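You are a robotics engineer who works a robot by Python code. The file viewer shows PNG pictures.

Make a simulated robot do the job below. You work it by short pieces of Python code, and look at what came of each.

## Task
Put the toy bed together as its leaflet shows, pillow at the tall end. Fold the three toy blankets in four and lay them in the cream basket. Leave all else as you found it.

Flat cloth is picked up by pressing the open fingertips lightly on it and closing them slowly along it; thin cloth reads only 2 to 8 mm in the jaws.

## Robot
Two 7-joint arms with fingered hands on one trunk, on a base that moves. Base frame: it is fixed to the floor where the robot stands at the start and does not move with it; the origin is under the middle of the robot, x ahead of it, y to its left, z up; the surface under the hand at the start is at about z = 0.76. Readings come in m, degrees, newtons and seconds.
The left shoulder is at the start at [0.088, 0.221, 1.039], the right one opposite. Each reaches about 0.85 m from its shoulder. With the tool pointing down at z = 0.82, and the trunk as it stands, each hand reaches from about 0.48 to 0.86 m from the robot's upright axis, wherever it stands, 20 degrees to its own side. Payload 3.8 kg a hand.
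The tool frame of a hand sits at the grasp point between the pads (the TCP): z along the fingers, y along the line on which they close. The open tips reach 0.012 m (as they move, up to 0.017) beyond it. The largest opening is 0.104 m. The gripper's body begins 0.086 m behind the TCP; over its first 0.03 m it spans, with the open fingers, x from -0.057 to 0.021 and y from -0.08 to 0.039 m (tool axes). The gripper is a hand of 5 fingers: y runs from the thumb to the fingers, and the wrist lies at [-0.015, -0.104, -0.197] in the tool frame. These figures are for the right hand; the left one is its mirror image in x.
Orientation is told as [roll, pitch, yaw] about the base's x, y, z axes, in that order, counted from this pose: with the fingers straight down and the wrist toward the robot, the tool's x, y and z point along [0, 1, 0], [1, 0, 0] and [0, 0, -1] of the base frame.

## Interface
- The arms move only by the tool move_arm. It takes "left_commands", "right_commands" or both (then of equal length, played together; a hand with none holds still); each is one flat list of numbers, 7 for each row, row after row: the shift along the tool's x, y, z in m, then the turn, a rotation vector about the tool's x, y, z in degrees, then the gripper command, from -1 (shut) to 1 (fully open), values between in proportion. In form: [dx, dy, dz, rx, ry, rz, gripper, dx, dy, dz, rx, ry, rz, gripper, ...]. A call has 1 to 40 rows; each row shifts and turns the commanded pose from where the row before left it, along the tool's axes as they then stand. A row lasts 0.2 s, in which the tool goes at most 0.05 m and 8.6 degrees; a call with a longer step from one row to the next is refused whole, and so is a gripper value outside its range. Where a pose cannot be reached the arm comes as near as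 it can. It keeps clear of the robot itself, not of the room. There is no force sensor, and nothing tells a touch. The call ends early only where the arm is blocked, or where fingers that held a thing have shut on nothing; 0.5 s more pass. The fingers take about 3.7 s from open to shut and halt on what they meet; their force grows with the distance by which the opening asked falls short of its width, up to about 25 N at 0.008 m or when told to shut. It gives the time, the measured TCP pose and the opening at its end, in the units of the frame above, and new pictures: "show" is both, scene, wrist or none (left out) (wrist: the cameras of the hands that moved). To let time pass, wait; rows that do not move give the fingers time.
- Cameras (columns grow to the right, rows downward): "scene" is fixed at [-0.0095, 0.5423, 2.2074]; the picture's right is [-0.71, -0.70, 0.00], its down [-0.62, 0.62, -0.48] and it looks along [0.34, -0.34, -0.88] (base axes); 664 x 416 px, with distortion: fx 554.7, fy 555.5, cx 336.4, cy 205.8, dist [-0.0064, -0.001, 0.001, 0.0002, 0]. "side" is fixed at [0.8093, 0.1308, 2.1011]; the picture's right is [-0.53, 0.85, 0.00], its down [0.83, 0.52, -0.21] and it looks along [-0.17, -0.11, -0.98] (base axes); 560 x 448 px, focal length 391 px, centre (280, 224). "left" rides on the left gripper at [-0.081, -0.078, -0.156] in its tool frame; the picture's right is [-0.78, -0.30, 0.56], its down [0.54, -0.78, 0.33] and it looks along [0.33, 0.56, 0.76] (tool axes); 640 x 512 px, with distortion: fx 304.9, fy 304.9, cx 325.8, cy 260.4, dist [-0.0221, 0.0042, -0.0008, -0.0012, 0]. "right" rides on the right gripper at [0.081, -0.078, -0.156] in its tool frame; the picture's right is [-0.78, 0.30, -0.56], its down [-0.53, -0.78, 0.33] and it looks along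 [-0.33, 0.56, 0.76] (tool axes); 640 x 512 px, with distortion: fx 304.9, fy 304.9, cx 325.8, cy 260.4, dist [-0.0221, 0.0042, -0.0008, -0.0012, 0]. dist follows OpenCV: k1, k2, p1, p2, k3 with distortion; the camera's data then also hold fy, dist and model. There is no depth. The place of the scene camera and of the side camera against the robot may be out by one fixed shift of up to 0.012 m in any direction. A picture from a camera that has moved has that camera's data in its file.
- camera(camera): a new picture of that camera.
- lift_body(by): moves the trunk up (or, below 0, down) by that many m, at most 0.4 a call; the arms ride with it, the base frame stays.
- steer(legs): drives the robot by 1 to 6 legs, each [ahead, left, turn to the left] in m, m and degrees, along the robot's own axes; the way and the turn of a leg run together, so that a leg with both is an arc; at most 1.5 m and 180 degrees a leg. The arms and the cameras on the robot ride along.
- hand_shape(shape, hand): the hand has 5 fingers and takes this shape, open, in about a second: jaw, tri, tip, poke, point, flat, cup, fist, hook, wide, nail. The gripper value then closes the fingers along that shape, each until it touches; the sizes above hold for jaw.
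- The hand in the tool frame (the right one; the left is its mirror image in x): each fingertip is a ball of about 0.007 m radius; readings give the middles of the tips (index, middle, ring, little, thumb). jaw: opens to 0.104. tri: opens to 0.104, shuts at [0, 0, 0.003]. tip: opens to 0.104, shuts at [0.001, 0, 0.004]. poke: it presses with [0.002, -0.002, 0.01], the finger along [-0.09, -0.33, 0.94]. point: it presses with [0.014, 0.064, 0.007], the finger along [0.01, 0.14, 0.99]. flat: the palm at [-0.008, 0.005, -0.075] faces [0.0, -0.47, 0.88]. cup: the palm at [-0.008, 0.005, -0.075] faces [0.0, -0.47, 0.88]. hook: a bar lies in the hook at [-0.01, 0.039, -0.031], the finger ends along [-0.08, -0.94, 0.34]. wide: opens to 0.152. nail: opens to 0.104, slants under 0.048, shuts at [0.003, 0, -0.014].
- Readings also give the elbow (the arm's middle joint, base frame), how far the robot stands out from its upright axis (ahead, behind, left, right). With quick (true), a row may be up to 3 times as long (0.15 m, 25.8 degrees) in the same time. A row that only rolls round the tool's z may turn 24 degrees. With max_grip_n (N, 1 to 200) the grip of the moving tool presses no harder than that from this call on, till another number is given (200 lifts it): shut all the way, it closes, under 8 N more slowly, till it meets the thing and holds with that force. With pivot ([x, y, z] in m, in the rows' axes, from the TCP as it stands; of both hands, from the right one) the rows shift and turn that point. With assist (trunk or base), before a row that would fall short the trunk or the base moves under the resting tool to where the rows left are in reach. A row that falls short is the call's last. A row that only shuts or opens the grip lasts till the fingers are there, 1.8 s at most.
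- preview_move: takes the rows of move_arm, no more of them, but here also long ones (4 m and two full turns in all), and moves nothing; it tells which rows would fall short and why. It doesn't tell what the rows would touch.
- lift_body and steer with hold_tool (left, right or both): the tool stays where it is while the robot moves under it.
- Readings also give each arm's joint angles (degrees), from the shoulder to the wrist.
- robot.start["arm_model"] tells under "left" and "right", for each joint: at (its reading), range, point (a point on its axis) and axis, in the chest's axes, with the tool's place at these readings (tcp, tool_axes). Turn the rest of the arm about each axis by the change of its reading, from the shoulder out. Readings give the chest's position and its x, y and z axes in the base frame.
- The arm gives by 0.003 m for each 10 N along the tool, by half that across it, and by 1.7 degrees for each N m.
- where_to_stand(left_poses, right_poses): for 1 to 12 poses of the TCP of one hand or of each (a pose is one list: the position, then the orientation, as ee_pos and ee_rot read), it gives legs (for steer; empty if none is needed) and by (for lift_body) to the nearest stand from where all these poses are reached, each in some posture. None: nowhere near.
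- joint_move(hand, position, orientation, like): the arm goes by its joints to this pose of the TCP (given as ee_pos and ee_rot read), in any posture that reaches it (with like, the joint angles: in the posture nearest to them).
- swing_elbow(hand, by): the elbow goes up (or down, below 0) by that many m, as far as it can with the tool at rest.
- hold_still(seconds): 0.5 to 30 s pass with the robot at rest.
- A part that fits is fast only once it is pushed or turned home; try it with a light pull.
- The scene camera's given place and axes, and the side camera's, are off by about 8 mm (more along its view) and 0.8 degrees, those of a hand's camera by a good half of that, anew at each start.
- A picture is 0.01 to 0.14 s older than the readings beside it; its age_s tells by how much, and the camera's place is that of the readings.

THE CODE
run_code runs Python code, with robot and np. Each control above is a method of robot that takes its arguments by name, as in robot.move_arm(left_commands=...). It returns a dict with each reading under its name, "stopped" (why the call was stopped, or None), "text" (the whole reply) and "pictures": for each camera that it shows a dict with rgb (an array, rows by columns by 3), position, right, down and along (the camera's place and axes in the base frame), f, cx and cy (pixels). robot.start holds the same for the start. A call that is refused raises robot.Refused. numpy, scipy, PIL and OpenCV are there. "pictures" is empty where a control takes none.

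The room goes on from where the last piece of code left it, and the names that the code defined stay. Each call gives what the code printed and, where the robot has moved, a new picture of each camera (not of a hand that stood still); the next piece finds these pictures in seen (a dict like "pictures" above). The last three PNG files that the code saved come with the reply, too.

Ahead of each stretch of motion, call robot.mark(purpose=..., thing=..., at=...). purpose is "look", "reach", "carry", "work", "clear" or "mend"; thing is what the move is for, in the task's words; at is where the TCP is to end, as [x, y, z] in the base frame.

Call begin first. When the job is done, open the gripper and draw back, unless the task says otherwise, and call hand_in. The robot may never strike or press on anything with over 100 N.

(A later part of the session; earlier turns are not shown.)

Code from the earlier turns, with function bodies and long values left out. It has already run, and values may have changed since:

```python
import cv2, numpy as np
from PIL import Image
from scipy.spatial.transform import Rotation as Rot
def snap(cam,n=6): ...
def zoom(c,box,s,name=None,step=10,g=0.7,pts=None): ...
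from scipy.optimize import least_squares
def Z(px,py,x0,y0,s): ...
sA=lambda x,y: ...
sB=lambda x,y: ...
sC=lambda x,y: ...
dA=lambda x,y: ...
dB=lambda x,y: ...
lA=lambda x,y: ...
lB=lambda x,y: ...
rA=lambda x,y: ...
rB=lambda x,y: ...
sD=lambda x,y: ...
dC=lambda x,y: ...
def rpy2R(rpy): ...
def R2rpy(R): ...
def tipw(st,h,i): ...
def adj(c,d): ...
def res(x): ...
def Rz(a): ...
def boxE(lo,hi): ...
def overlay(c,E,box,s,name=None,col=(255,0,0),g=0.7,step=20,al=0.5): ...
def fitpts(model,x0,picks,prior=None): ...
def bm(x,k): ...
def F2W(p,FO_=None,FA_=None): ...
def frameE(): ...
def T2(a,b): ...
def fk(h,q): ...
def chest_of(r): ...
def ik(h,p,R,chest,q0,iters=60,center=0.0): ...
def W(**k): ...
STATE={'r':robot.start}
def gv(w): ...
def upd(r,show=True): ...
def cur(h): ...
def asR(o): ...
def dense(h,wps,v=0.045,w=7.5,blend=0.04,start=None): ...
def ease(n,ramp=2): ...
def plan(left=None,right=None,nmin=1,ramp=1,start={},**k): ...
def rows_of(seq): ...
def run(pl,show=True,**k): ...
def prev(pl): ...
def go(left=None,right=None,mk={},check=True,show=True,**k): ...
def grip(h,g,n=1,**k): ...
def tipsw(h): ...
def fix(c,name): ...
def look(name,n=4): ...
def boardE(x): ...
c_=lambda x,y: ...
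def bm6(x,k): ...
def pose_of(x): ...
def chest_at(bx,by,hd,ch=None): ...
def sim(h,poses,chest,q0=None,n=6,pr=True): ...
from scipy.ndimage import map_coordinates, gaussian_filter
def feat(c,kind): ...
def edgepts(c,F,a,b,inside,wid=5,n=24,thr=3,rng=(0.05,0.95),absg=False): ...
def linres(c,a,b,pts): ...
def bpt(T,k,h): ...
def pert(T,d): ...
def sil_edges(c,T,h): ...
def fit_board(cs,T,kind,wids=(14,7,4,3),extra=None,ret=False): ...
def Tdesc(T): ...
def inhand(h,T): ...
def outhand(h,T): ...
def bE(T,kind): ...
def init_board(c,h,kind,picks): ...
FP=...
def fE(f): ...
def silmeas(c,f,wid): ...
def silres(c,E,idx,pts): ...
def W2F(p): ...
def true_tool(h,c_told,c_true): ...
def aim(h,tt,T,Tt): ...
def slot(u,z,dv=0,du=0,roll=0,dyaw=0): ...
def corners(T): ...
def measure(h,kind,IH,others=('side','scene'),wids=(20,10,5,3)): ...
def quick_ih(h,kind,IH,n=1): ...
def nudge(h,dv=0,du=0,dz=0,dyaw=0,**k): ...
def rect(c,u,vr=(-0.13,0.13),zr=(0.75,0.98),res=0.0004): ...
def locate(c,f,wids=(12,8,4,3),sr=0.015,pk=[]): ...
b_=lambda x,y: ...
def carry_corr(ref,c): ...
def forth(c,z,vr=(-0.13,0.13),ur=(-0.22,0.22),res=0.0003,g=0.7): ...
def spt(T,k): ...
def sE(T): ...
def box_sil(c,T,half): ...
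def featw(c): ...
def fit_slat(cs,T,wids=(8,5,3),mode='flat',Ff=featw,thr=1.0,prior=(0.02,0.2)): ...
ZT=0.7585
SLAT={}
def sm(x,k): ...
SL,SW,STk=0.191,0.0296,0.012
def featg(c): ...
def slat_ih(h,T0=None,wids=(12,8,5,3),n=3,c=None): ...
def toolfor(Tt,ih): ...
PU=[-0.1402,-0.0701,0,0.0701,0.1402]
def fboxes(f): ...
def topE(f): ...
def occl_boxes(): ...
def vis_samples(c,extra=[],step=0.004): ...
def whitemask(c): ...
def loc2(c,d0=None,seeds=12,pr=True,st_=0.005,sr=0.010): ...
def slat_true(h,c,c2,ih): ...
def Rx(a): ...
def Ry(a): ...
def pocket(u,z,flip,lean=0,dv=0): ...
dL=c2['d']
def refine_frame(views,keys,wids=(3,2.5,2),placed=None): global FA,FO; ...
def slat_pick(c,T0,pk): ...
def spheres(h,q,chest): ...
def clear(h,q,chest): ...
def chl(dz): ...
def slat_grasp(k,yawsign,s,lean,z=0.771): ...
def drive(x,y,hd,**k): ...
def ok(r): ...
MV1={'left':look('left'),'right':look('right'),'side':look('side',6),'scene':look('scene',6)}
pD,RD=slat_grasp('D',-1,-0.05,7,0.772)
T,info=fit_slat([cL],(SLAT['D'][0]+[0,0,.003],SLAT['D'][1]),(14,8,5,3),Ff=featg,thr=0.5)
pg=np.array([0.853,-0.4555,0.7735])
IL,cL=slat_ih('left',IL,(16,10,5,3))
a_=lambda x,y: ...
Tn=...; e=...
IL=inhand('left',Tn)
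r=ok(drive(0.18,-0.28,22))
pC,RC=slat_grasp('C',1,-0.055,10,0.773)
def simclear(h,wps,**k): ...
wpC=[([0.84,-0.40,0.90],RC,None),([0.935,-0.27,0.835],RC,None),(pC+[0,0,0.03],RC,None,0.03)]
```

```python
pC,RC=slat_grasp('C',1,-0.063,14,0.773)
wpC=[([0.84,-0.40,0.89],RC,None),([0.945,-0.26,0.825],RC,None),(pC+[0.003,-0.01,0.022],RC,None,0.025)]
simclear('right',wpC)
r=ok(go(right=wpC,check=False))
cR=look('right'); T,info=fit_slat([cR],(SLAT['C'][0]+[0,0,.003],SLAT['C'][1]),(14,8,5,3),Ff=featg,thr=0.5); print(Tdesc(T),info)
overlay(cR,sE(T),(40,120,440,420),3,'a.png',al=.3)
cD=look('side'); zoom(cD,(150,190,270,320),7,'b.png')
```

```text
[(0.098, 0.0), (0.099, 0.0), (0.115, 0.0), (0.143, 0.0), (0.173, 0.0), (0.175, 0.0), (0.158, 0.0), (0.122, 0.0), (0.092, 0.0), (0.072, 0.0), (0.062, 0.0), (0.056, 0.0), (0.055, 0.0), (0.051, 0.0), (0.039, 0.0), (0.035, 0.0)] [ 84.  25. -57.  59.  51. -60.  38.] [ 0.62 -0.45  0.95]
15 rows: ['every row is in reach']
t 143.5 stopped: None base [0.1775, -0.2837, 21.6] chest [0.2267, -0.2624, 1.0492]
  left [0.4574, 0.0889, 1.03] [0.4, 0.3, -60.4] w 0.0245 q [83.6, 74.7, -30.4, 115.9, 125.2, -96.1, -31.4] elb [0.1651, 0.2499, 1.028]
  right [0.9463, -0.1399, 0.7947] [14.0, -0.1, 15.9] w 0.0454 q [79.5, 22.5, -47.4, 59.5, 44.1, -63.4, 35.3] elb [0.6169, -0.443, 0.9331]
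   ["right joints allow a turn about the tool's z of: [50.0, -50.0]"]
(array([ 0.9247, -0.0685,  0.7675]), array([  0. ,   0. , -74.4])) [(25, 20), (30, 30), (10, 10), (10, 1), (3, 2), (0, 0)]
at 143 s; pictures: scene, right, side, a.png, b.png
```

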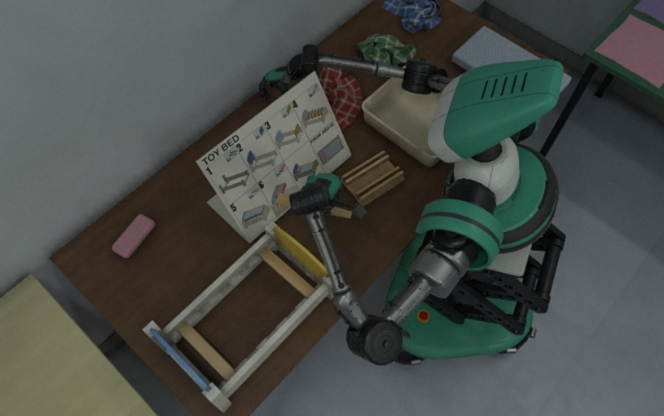

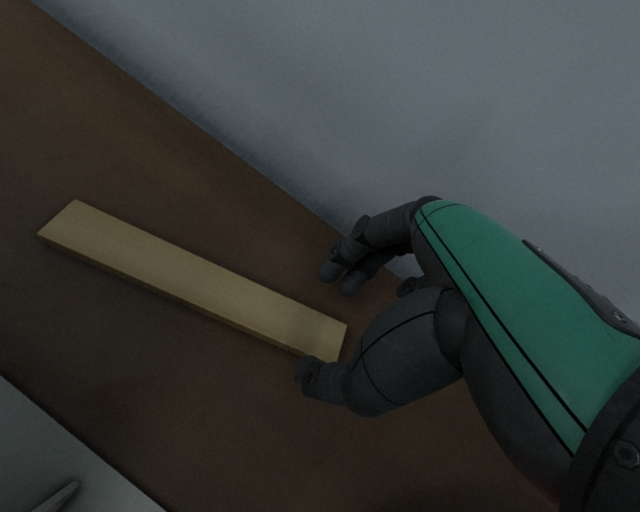

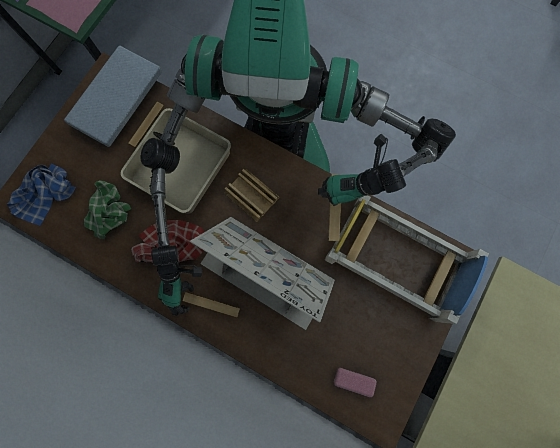

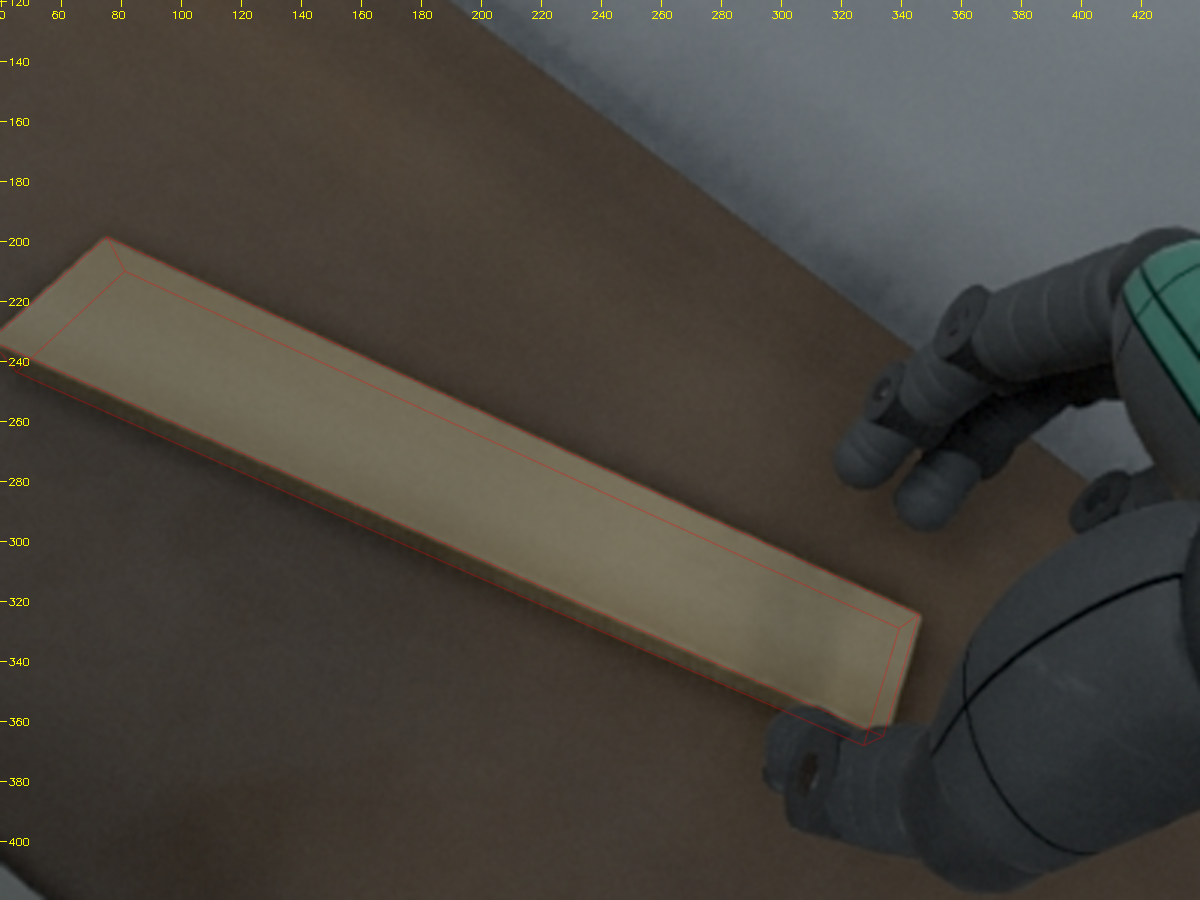

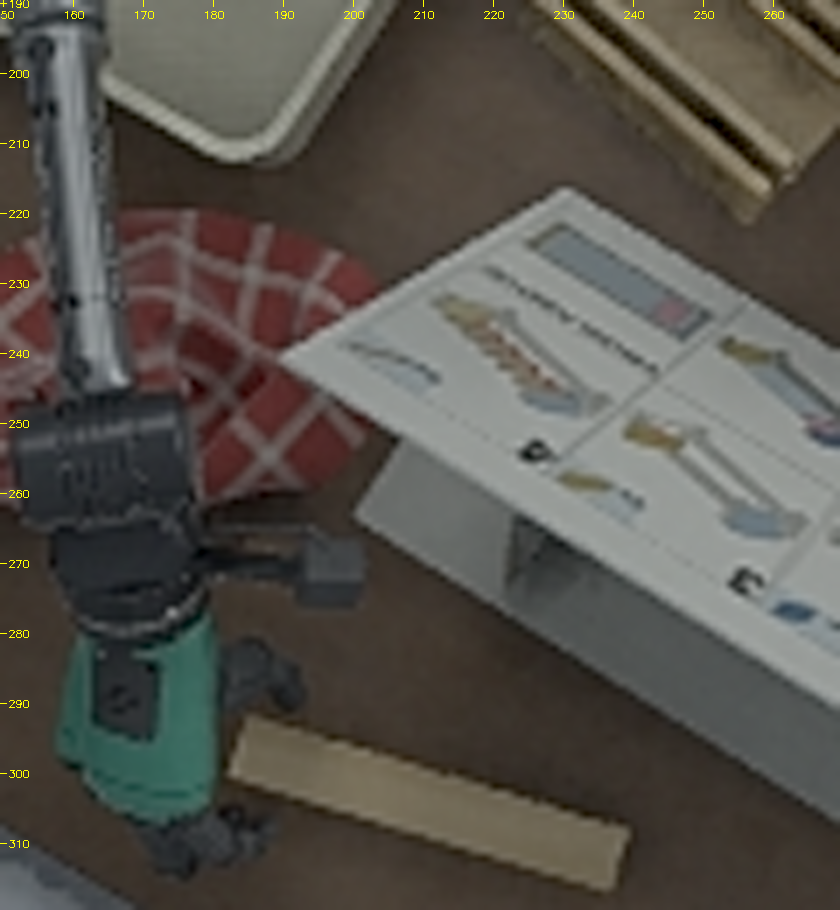

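```python
TC=T; _s=SLAT['C']; SLAT['C']=T; pC,RC=slat_grasp('C',1,-0.052,10,0.7725); SLAT['C']=_s
wp=[(pC+[0,0,0.014],RC,gv(0.043),0.01),(pC,RC,None,0.008)]
simclear('right',wp)
r=ok(go(right=wp,check=False,show=False)); print(r['right_ee_pos'])
r=grip('right',-1,1,max_grip_n=12); print(r['right_fingertips'])
robot.mark(purpose='carry',thing='slat',at=[0.46,0.45,0.83])
r=go(right=[(pC+[0.006,-0.022,0.03],RC,None,0.012)],start={'right':(pC,RC)},check=False)
cR=look('right'); zoom(cR,(40,120,440,420),3,'a.png')
```

```text
[(0.034, 0.0), (0.03, 0.0), (0.025, 0.0), (0.022, 0.0), (0.024, 0.0), (0.027, 0.0), (0.028, 0.0)] [ 80.  19. -52.  56.  40. -63.  38.] [ 0.62 -0.42  0.93]
6 rows: ['every row is in reach']
[0.939, -0.1189, 0.7724]
t 147.1 stopped: None base [0.1775, -0.2837, 21.6] chest [0.2268, -0.2623, 1.0489]
  left [0.4574, 0.0891, 1.0299] [0.4, 0.3, -60.4] w 0.0245 q [83.7, 74.7, -30.3, 115.9, 125.2, -96.1, -31.4] elb [0.1651, 0.2502, 1.027]
  right [0.9385, -0.1182, 0.7729] [9.8, 0.0, 15.9] w 0.0252 q [80.8, 18.9, -52.4, 56.4, 40.5, -62.7, 38.3] elb [0.6172, -0.423, 0.9341]
   ["right joints allow a turn about the tool's z of: [50.0, -50.0]"]
[[0.0096, 0.0182, 0.0039], [-0.0089, 0.0189, 0.004], [-0.0253, -0.0071, -0.0605], [-0.0354, -0.0074, -0.0649], [-0.0009, -0.0211, 0.0034]]
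t 148.3 stopped: stopped in row 5 (right hand): the held thing left the tool; the commanded pose is now the measured one base [0.1775, -0.2837, 21.6] chest [0.2268, -0.2624, 1.0489]
  left [0.4574, 0.089, 1.0299] [0.4, 0.3, -60.4] w 0.0245 q [83.7, 74.7, -30.3, 115.9, 125.2, -96.1, -31.4] elb [0.1651, 0.2502, 1.027]
  right [0.9446, -0.1392, 0.8013] [9.9, 0.0, 15.9] w 0.0079 q [81.9, 22.0, -50.5, 59.6, 42.3, -65.9, 36.5] elb [0.6209, -0.438, 0.9421]
   ["right joints allow a turn about the tool's z of: [50.0, -50.0]", 'stopped in row 5 (right hand): the held thing left the tool; the commanded pose is now the measured one']
at 148 s; pictures: scene, right, side, a.png
```

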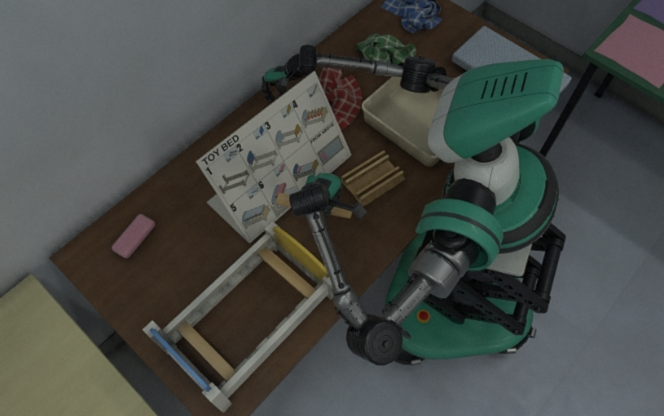

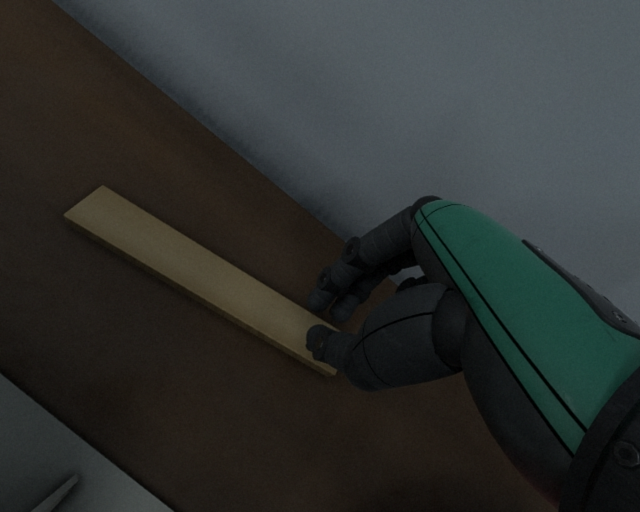

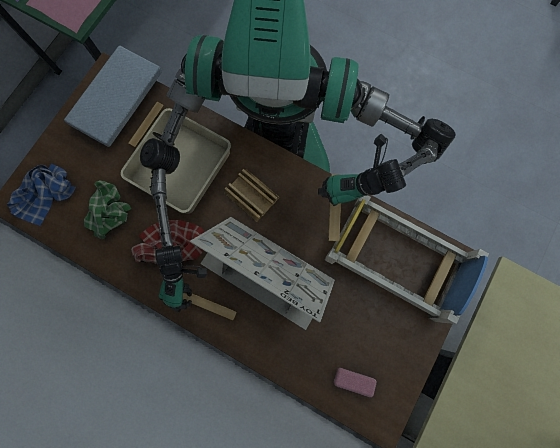

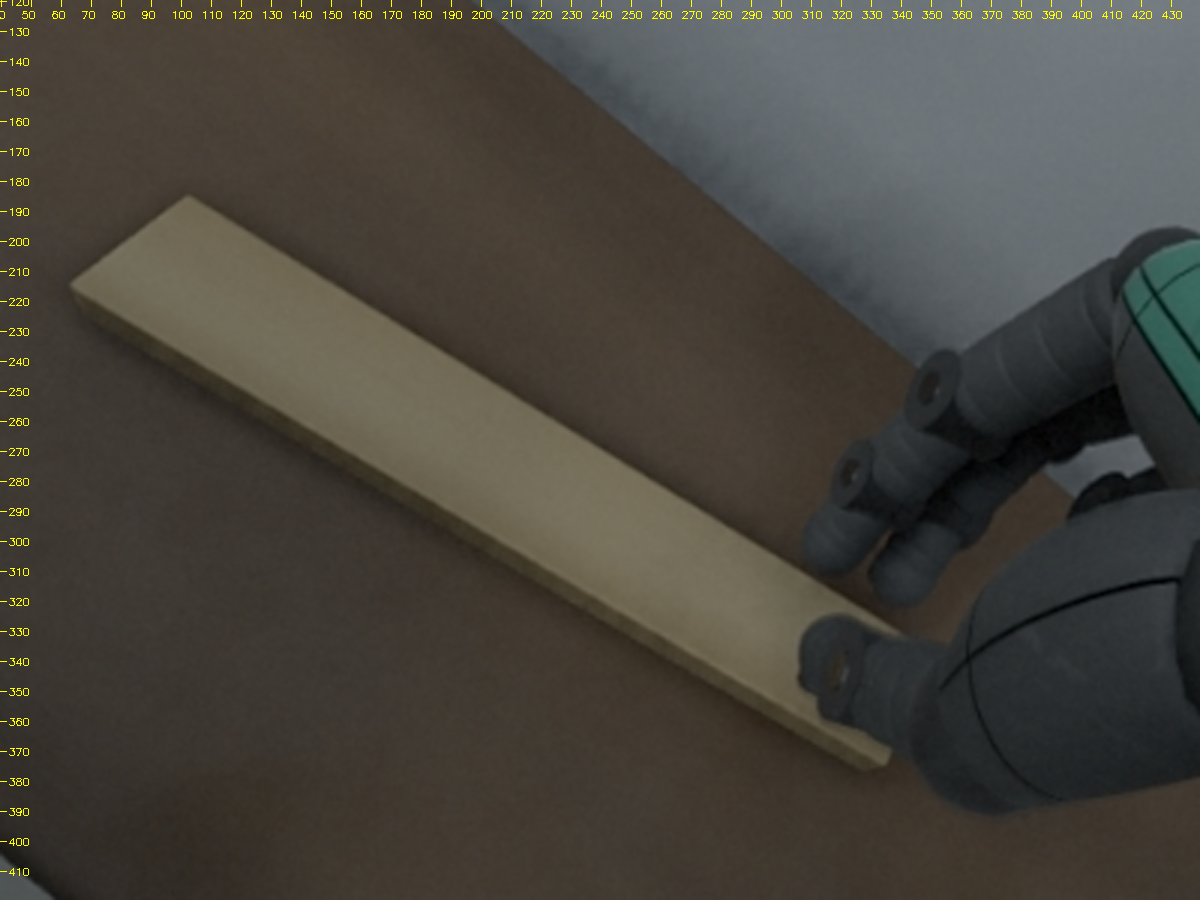

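```python
a_=lambda x,y:Z(x,y,40,120,3)
pk=[((-1,1,1),a_(188,193)),((-1,-1,1),a_(68,285)),((-1,-1,-1),a_(80,310)),((1,-1,1),a_(889,764)),((1,-1,-1),a_(866,772))]
x_,e=fitpts(sm,[.925,-.08,.76,-80,SL,SW,STk],[(cR,k,uv) for k,uv in pk],lambda x:list((x[4:7]-[SL,SW,STk])/1e-5)); print(x_.round(4),e.round(1))
cD=look('side',6); Ts,info=fit_slat([cD],(np.array([x_[0],x_[1],ZT+.006]),Rz(x_[3]))); print(Tdesc(Ts),info)
TC=(np.array([x_[0],x_[1],x_[2]+.006]),Rz(x_[3]))
ch=chest_of(STATE['r'])
for s,lean in[(-0.052,10),(-0.055,6),(-0.06,5),(-0.045,7),(-0.065,3)]:
    SLAT['C']=TC; p,R=slat_grasp('C',1,s,lean,0.77); q,e,ea,pts=ik('right',p,R,ch,STATE['r']['right_joint angles'],40); print(s,lean,p.round(3),round(e,4),round(clear('right',q,ch),3))
```

```text
[ 9.30300e-01 -7.50000e-02  7.63500e-01 -7.95962e+01  1.91000e-01
  2.96000e-02  1.20000e-02] [-0.2 -0.3 -0.5 -0.8  1.2  1.7 -0.1  0.3  0.  -0.3  0.   0.  -0. ]
(array([ 0.9329, -0.0755,  0.7645]), array([  0. ,   0. , -79.5])) [(28, 28), (30, 30), (10, 10), (5, 5), (3, 3), (3, 1)]
-0.052 10 [ 0.94  -0.126  0.77 ] 0.0001 0.026
-0.055 6 [ 0.94  -0.129  0.77 ] 0.0 0.024
-0.06 5 [ 0.941 -0.134  0.77 ] 0.0 0.024
-0.045 7 [ 0.938 -0.119  0.77 ] 0.0 0.023
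-0.065 3 [ 0.942 -0.139  0.77 ] 0.0 0.024
at 148 s; pictures: none, as the robot has not moved
```

```python
robot.mark(purpose='mend',thing='slat behind the leaflet',at=[0.938,-0.115,0.77])
pC,RC=slat_grasp('C',1,-0.040,5,0.768)
wp=[(pC+[0,-0.008,0.024],RC,gv(0.044),0.003),(pC+[0,0,0.012],RC,None,0.006),(pC,RC,None,0.005)]
simclear('right',wp,blend=0.004)
r=ok(go(right=wp,check=False,show=False,blend=0.004)); print(r['right_ee_pos'],r['right_gripper_width'])
r=grip('right',-1,1,max_grip_n=10); print(r['right_fingertips'])
robot.mark(purpose='carry',thing='slat',at=[0.46,0.45,0.83])
r=go(right=[(pC+[0.001,-0.002,0.022],RC,None,0.006)],start={'right':(pC,RC)},check=False); print(r['right_fingertips'])
cR=look('right'); zoom(cR,(40,120,440,420),3,'a.png',step=20)
```

```text
[(0.021, 0.0), (0.019, 0.0), (0.017, 0.0), (0.015, 0.0), (0.014, 0.0), (0.013, 0.0), (0.012, 0.0), (0.011, 0.0), (0.011, 0.0), (0.014, 0.0), (0.016, 0.0), (0.019, 0.0), (0.021, 0.0), (0.022, 0.0)] [ 83.  16. -58.  54.  35. -66.  46.] [ 0.62 -0.41  0.94]
13 rows: ['every row is in reach']
[0.9374, -0.114, 0.7696] 0.0418
t 153.3 stopped: None base [0.1775, -0.2837, 21.6] chest [0.2266, -0.2622, 1.0489]
  left [0.4572, 0.0891, 1.0299] [0.4, 0.3, -60.4] w 0.0245 q [83.7, 74.7, -30.3, 115.9, 125.2, -96.1, -31.4] elb [0.1651, 0.2502, 1.027]
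  right [0.9374, -0.1141, 0.769] [5.1, 0.0, 10.3] w 0.0256 q [82.2, 15.5, -54.8, 54.4, 33.2, -66.8, 45.5] elb [0.6149, -0.4041, 0.9379]
   ["right joints allow a turn about the tool's z of: [40.0, -60.0]"]
[[0.0093, 0.0179, 0.0047], [-0.0085, 0.0174, 0.0023], [-0.0247, -0.0069, -0.0599], [-0.0355, -0.0071, -0.0659], [-0.0003, -0.0217, 0.0031]]
t 154.7 stopped: None base [0.1775, -0.2837, 21.6] chest [0.2268, -0.2622, 1.0489]
  left [0.4574, 0.0891, 1.0299] [0.4, 0.3, -60.4] w 0.0245 q [83.7, 74.7, -30.3, 115.9, 125.2, -96.1, -31.3] elb [0.1651, 0.2502, 1.027]
  right [0.9391, -0.1165, 0.7902] [5.1, 0.0, 10.3] w 0.0256 q [83.7, 15.9, -53.8, 55.3, 33.9, -69.1, 44.5] elb [0.6178, -0.4049, 0.946]
   ["right joints allow a turn about the tool's z of: [40.0, -60.0]"]
[[0.0093, 0.0179, 0.0047], [-0.0085, 0.0174, 0.0023], [-0.0253, -0.005, -0.0657], [-0.0366, -0.0061, -0.0702], [-0.0003, -0.0217, 0.0031]]
at 155 s; pictures: scene, right, side, a.png
```

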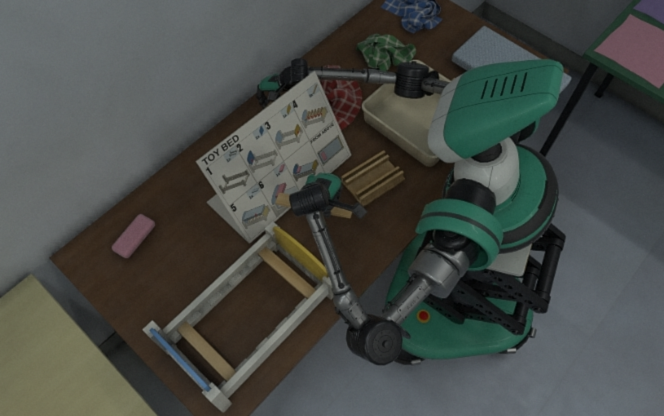

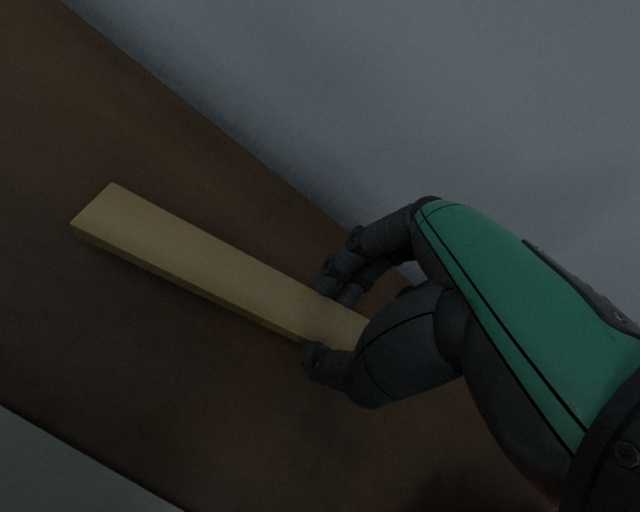

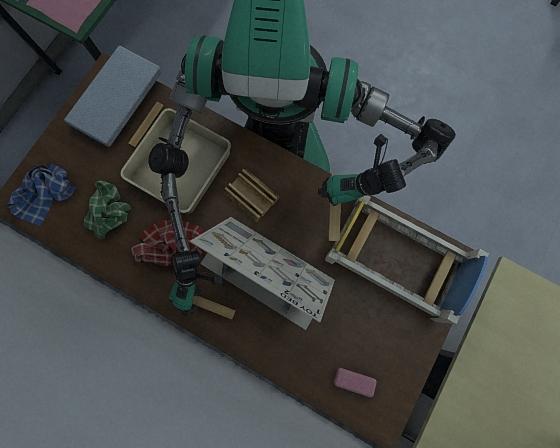

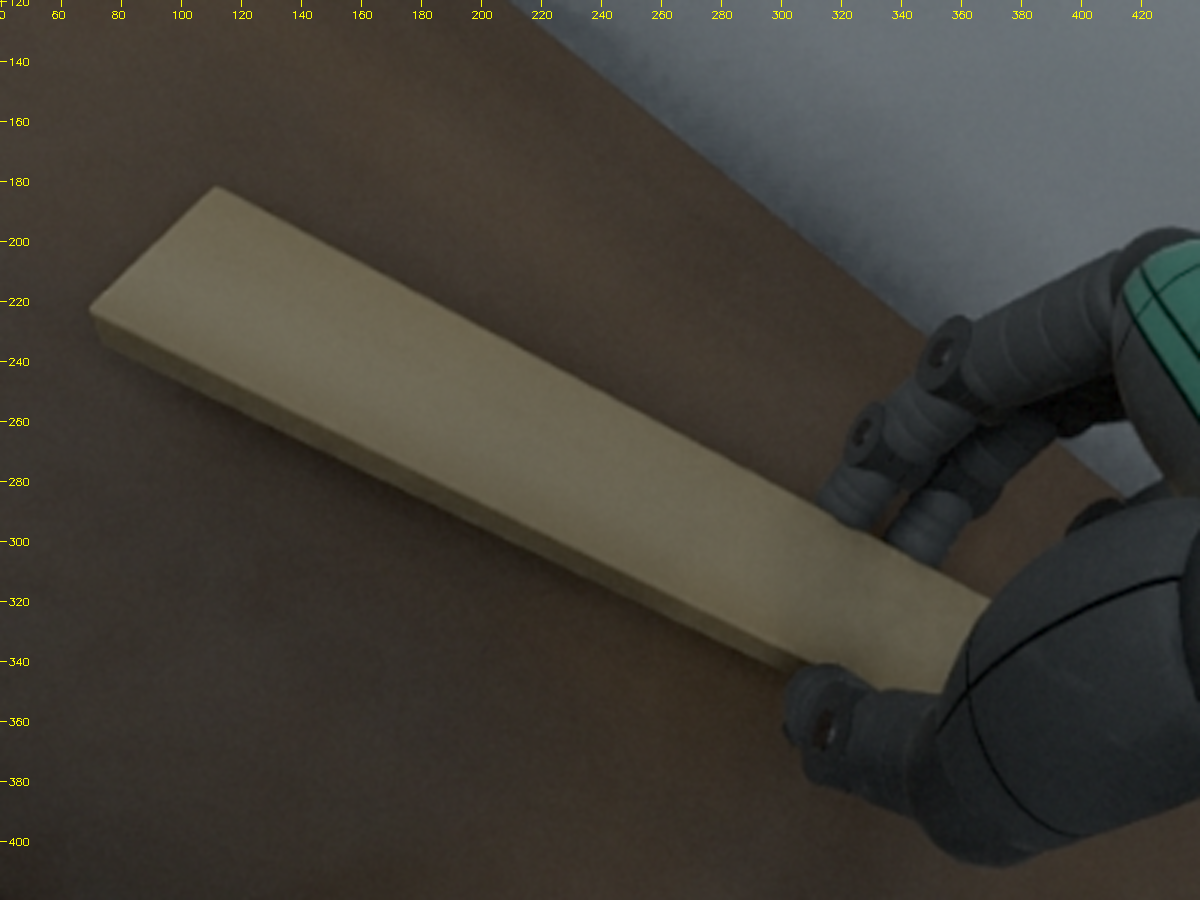

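```python
IR=inhand('right',(TC[0]+[0.001,-0.002,0.02],TC[1]@Rz(180))); IR,_=slat_ih('right',IR,(12,8,5,3),c=cR)
wp=[([0.95,-0.20,0.815],RC,None,0.02),([0.93,-0.37,0.87],RC,None,0.03),([0.66,-0.40,1.0],[0,0,65],None,0.035)]
simclear('right',wp)
r=ok(go(right=wp,check=False))
r=ok(drive(0.075,0.27,0))
r=ok(upd(robot.lift_body(by=0.16,hold_tool='both')))
```

```text
right [35.1  0.2  5.9] [24.1  5.3 -7.1] [(28, 27), (24, 12), (0, 0), (10, 10), (0, 0), (2, 0)]
[(0.012, 0.0), (0.012, 0.0), (0.011, 0.0), (0.013, 0.0), (0.02, 0.0), (0.032, 0.0), (0.049, 0.0), (0.048, 0.0), (0.058, 0.0), (0.077, 0.0), (0.098, 0.0), (0.114, 0.0), (0.129, 0.0), (0.147, 0.0), (0.173, 0.0), (0.178, 0.0), (0.17, 0.0), (0.17, 0.0), (0.177, 0.0), (0.191, 0.0), (0.201, 0.0)] [ 75. 103. -31. 127. 121. -72. -12.] [ 0.42 -0.73  1.09]
20 rows: ['every row is in reach']
t 159.2 stopped: None base [0.1775, -0.2837, 21.6] chest [0.2264, -0.2622, 1.0499]
  left [0.4576, 0.0891, 1.0296] [0.3, 0.3, -60.4] w 0.0245 q [83.4, 74.8, -30.4, 116.0, 125.1, -95.9, -31.5] elb [0.164, 0.2502, 1.0279]
  right [0.6597, -0.3999, 1.0004] [-0.2, 0.3, 65.0] w 0.0252 q [71.2, 104.0, -28.2, 127.3, 121.5, -70.7, -12.2] elb [0.42, -0.7319, 1.093]
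   ["right joints allow a turn about the tool's z of: [180.0, -80.0]"]
t 162.8 stopped: None base [0.0761, 0.2791, 0.2] chest [0.1254, 0.2772, 1.0501]
  left [0.4702, 0.5184, 1.0302] [0.4, 0.4, -82.1] w 0.0245 q [83.4, 74.8, -30.4, 116.0, 125.2, -95.9, -31.5] elb [0.257, 0.7778, 1.028]
  right [0.4772, -0.0105, 1.0] [0.0, 0.2, 43.2] w 0.0245 q [71.2, 104.0, -28.3, 127.3, 121.6, -70.6, -12.2] elb [0.1311, -0.2289, 1.0929]
t 165.8 stopped: None base [0.0761, 0.279, 0.2] chest [0.068, 0.2783, 1.2177]
  left [0.4697, 0.5198, 1.0289] [0.4, 0.3, -82.0] w 0.0245 q [56.4, 78.4, -46.9, 115.5, 113.5, -73.5, -50.2] elb [0.183, 0.781, 1.182]
  right [0.4773, -0.0091, 0.9998] [0.1, 0.1, 43.2] w 0.0238 q [52.0, 95.3, -52.5, 125.3, 100.0, -48.3, -16.1] elb [0.1169, -0.2359, 1.2311]
at 166 s; pictures: scene, right, left, side
```

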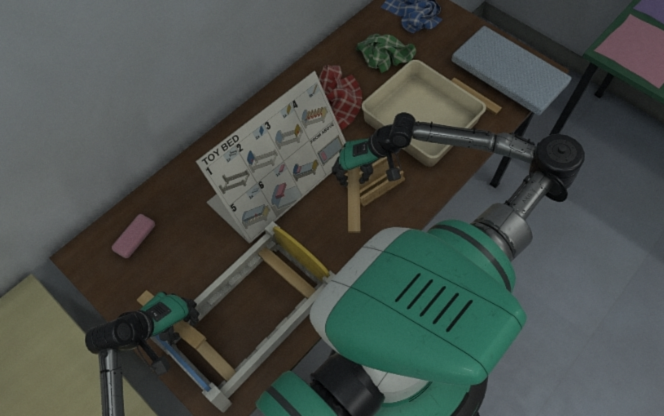

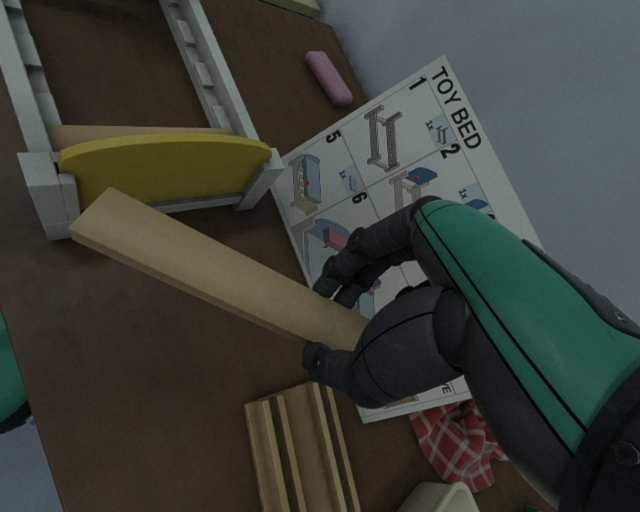

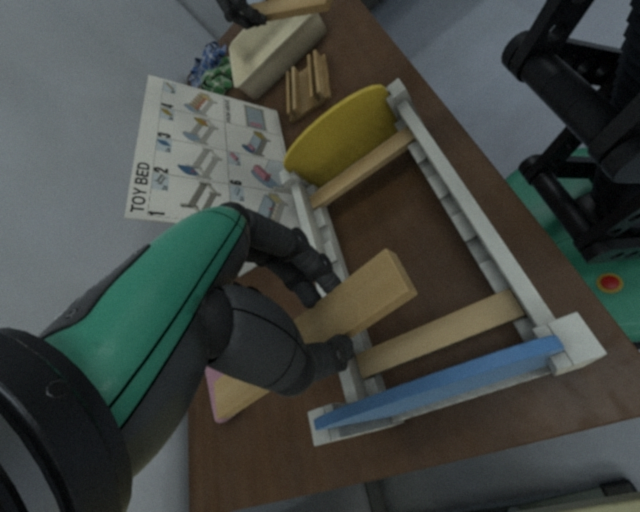

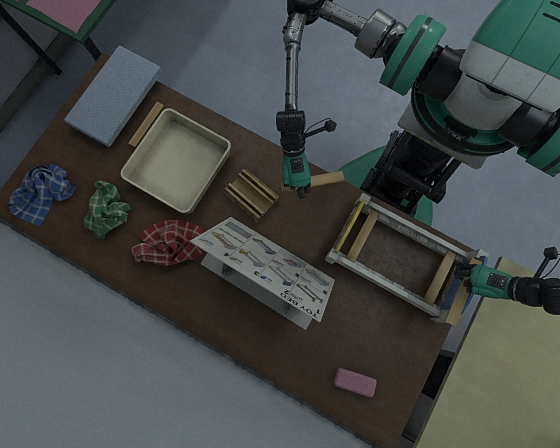

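```python
def slat_fit2(c,T0,wids=(5,3,2),prior=(0.004,0.06),roll=0.03):
    half=np.array([SL,SW,STk])/2; T=T0
    im=gaussian_filter(c['rgb'].astype(np.float32),(0.5,0.5,0)); F=im[...,0]+im[...,1]-1.2*im[...,2]
    m=im.mean(2); hand=cv2.dilate(((np.abs(im[...,0]-im[...,2])<0.2*m)&(m<0.55*np.percentile(m,90))).astype(np.uint8),np.ones((5,5)))>0
    for wid in wids:
        sil=box_sil(c,T,half); top=[((-1,j,1),(1,j,1)) for j in(-1,1)]+[((i,-1,1),(i,1,1)) for i in(-1,1)]
        M=[]
        for a,b in set(sil)|set(top):
            n=40 if a[0]!=b[0] else 10 if a[1]!=b[1] else 3
            ins=spt(T,(0,0,1)) if (a,b) in top else T[0]
            p=edgepts(c,F,spt(T,a),spt(T,b),ins,wid,n,0.8,(0.15,0.85) if n<30 else (.03,.97))
            p=p[~hand[p[:,1].astype(int),p[:,0].astype(int)]]; M.append((a,b,p))
        def r(d):
            T2_=pert(T,d); rv=Rot.from_matrix(T0[1].T@T2_[1]).as_rotvec()
            return np.concatenate([linres(c,spt(T2_,a),spt(T2_,b),p) for a,b,p in M]+[(T2_[0]-T0[0])/prior[0],rv/[roll,prior[1],prior[1]]])
        T=pert(T,least_squares(r,np.zeros(6),loss='cauchy',f_scale=0.7,x_scale=0.01).x)
    return T,[(len(p),int((np.abs(linres(c,spt(T,a),spt(T,b),p))<0.8).sum())) for a,b,p in M]
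def slat_ih(h,T0,wids=(5,3,2),c=None):
    c=look(h,3) if c is None else c
    T,info=slat_fit2(c,outhand(h,T0),wids); ih=inhand(h,T)
    print(h,(ih[0]*1000).round(1),Rot.from_matrix(ih[1]@np.diag([1,-1,-1]) if ih[1][0,0]>0 else ih[1]@np.diag([-1,1,-1])).as_euler('xyz',degrees=True).round(1),info); return ih,c
IL,cL=slat_ih('left',IL,(7,5,3,2))
IR=(np.array([0.040,-0.002,0.001]),Ry(5)@np.diag([1.,-1,-1])); IR,cR=slat_ih('right',IR,(10,6,3,2))
a=overlay(cL,sE(outhand('left',IL)),(190,230,520,440),3,al=.3); b=overlay(cR,sE(outhand('right',IR)),(60,170,390,400),3,al=.3); Image.fromarray(np.vstack([a,b])).save('a.png')
```

```text
left [45.4 -4.4 15.2] [-1.2 -7.3 -0.6] [(11, 11), (10, 10), (10, 10), (3, 3), (3, 3), (20, 20), (22, 21), (10, 10)]
right [66.9  8.6 33.5] [-19.9 -18.1   4.9] [(28, 28), (4, 3), (3, 2), (28, 15)]
at 166 s; pictures: a.png
```

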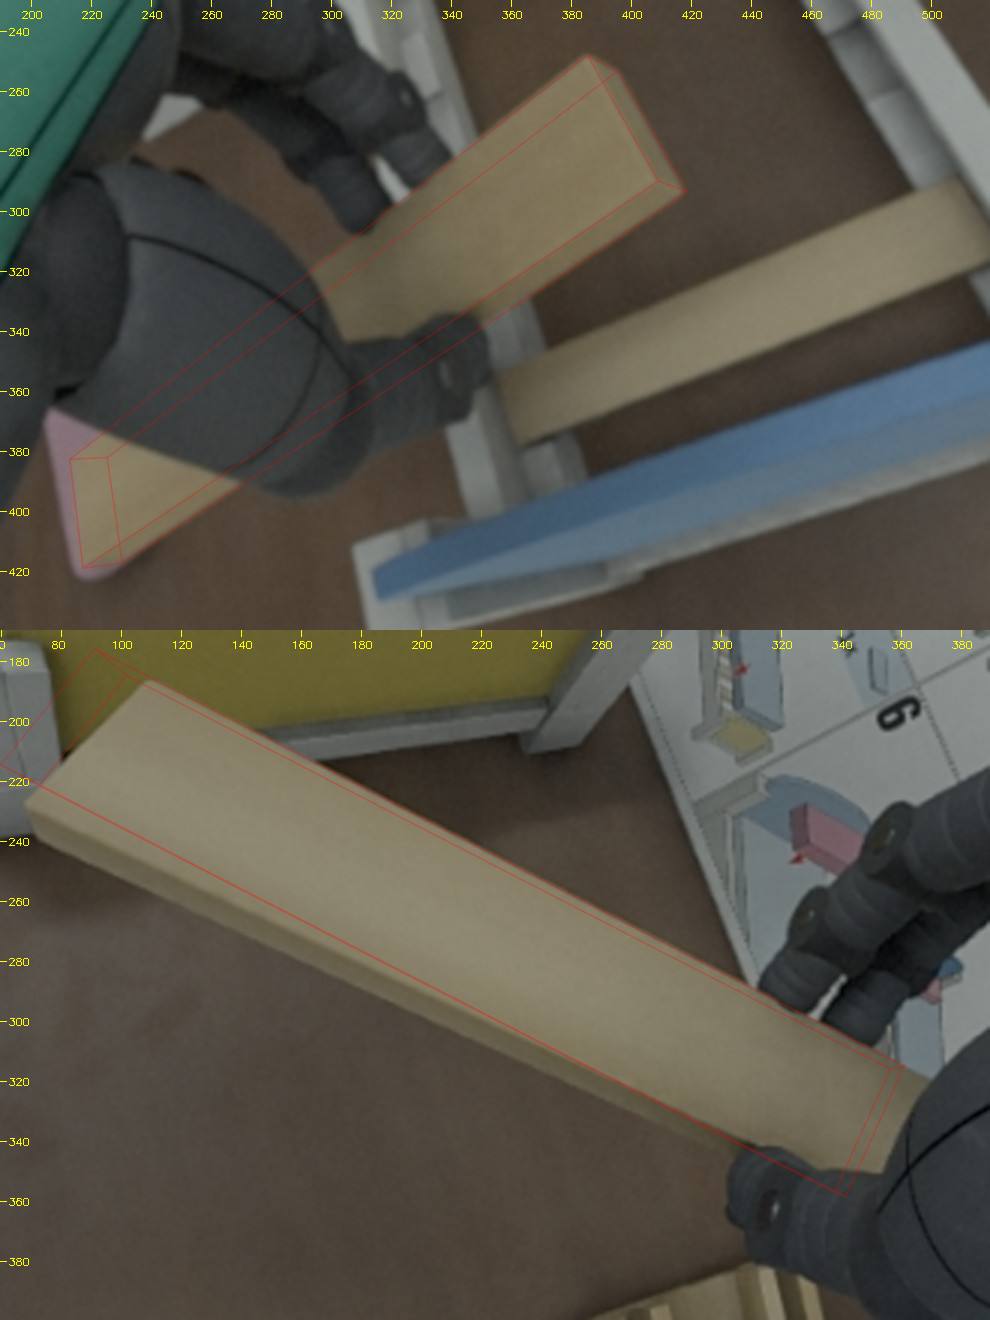

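```python
a_=lambda x,y:Z(x,y-630,60,170,3)
T0=outhand('right',(np.array([0.040,-0.002,0.001]),Ry(-5)@np.diag([1.,-1,-1])))
Tn,e=slat_pick(cR,T0,[((1,-1,1),a_(147,680)),((1,1,1),a_(23,802)),((1,1,-1),a_(35,836))]); print(e)
IR,_=slat_ih('right',inhand('right',Tn),(5,3,2),c=cR)
overlay(cR,sE(outhand('right',IR)),(60,170,390,400),3,'b.png',al=.3)
robot.mark(purpose='carry',thing='slat',at=[0.42,0.31,0.84])
p,R=toolfor(pocket(PU[1],0.868,False),IL); p=p+[0.006,-0.002,0.003]; print(p,R2rpy(R))
r=ok(go(left=[([0.45,0.42,1.02],None,None),(p+[0,0.005,0.06],R,None),(p,R,None,0.02)],v=0.035,show=False)); print(r['left_ee_pos'],r['left_elbow'])
c=look('left'); c2=loc2(c,dL,8); IL,_=slat_ih('left',IL,c=c); tt,T=slat_true('left',c,c2,IL)
overlay(c2,np.r_[topE(FP),sE(T)],(190,110,600,480),3,'a.png',al=.2)
```

```text
[ 0.3 -0.6 -0.6 -0.4  0.5  0.9]
right [38.9 -3.4  6.9] [ 0.2 -6.3 -1.8] [(27, 24), (9, 9), (0, 0), (1, 1), (27, 27), (0, 0), (28, 28)]
[0.42606851 0.29984474 0.88022722] [  7.30565327   1.23244996 -87.82007238]
11 rows: ['every row is in reach']
[0.4254, 0.3002, 0.8806] [0.2699, 0.6981, 1.0751]
loc2 [-7.   1.6 -3.9] [ 0.4   0.21 -0.5 ] 323 196 inl 176 [np.float64(-43.4), np.float64(-43.4), np.float64(-43.4)]
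left [44.9 -4.8 14.2] [-0.2 -7.5 -0.5] [(13, 13), (10, 10), (10, 10), (2, 2), (3, 1), (12, 12), (22, 22), (1, 1)]
slat (array([0.4633, 0.3084, 0.8673]), array([1.2, 0.5, 2.2])) [array([-0.0989, -0.069 ,  0.8681]), array([ 0.0921, -0.0706,  0.8664])]
at 169 s; pictures: scene, left, side, b.png, a.png
```

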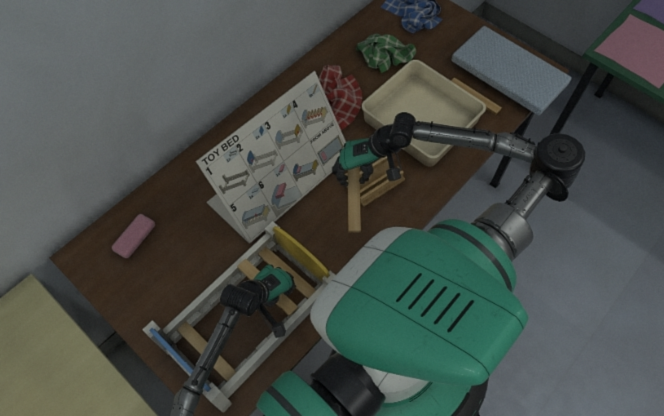

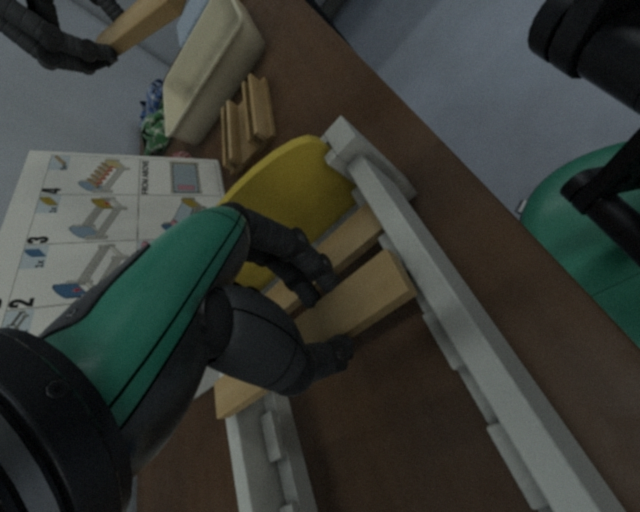

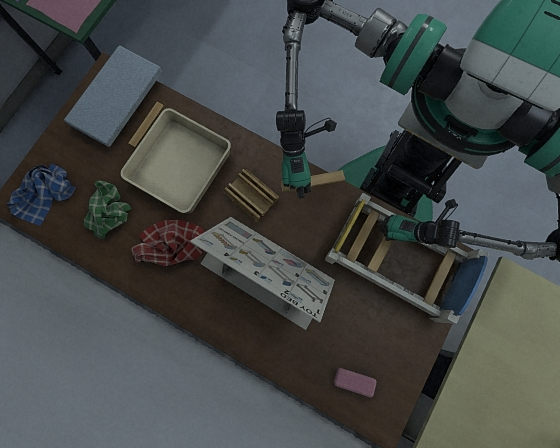

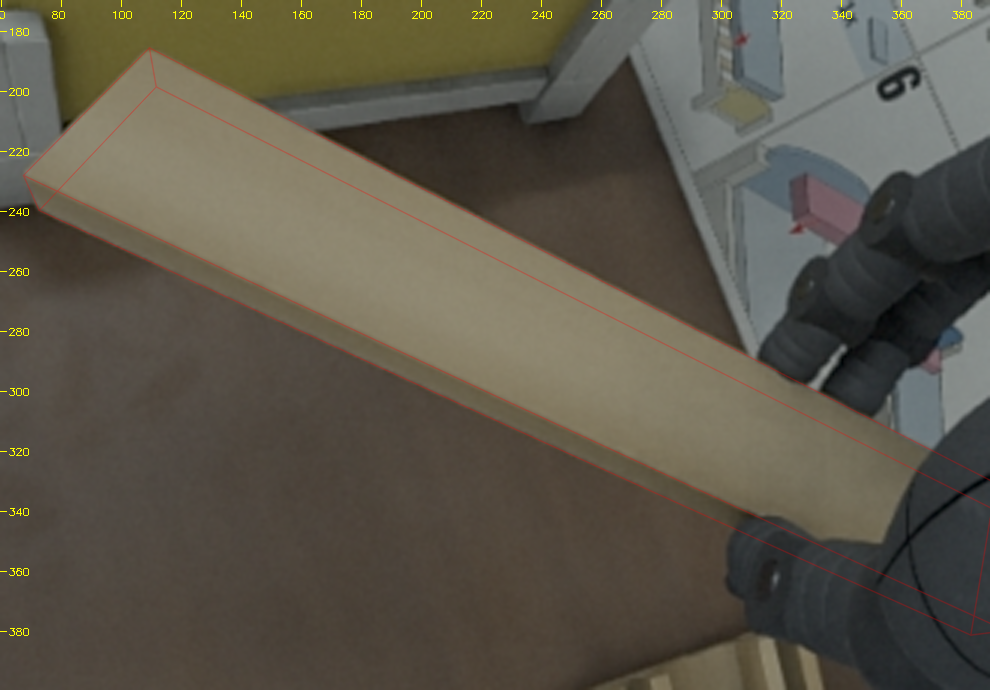

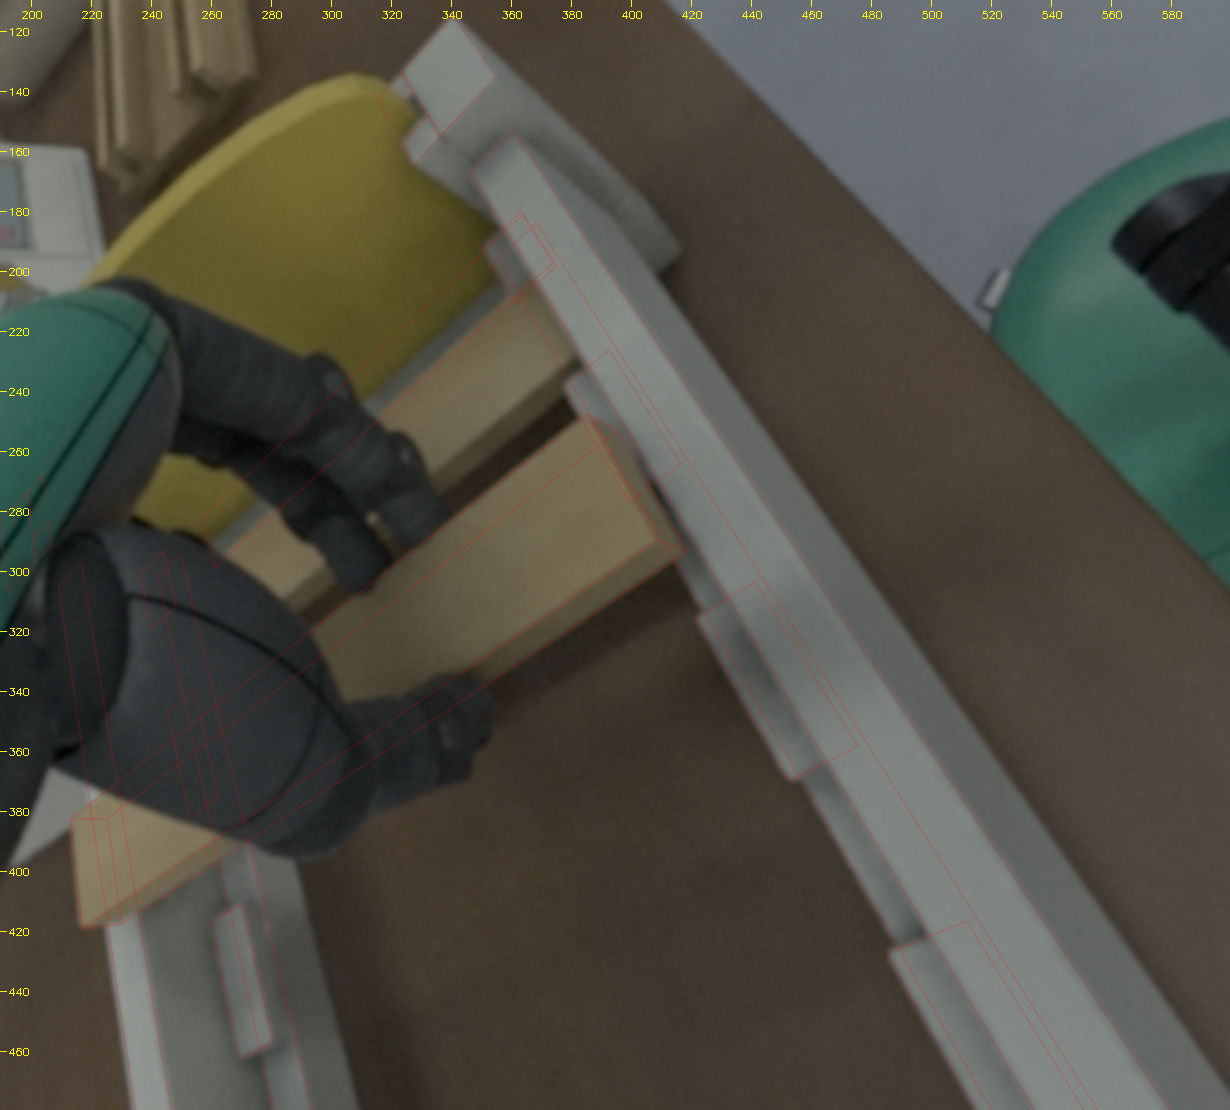

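```python
def seat(h,tt,T,u,flip,ih,d0,z0=0.862,z1=0.8255,dv=-0.0003):
    p,R=aim(h,tt,T,pocket(u,z0,flip,0,dv=dv))
    r=ok(go(**{h:[(p,R,None,0.004),(p+[0,0,z1-z0],R,None,0.006)]},w=2,blend=0.001,show=False,check=False)); print(r[h+'_ee_pos'],(p+[0,0,z1-z0]).round(4),r[h+'_gripper_width'])
    c=look(h); c2=loc2(c,d0,4); ih2,_=slat_ih(h,ih,(4,3,2),c=c); tt,T=slat_true(h,c,c2,ih2); return c2,tt,T,ih2
c2,tt,T,IL2=seat('left',tt,T,PU[1],False,IL,c2['d'])
overlay(c2,sE(T),(190,190,500,460),4,'a.png',al=.2)
```

```text
[0.4289, 0.2993, 0.8396] [0.4286 0.2998 0.8385] 0.0245
loc2 [-7.1  1.9 -3.7] [ 0.47  0.2  -0.55] 297 175 inl 152 [np.float64(-40.6), np.float64(-40.5), np.float64(-40.5)]
left [46.5 -4.3 15.4] [-0.5 -7.9 -0.2] [(13, 12), (5, 5), (5, 5), (1, 1), (0, 0), (12, 12), (22, 22), (1, 1)]
slat (array([0.4685, 0.3076, 0.826 ]), array([0.2, 0.1, 2.3])) [array([-0.0938, -0.0701,  0.8262]), array([ 0.0972, -0.0715,  0.8259])]
at 171 s; pictures: scene, left, side, a.png
```

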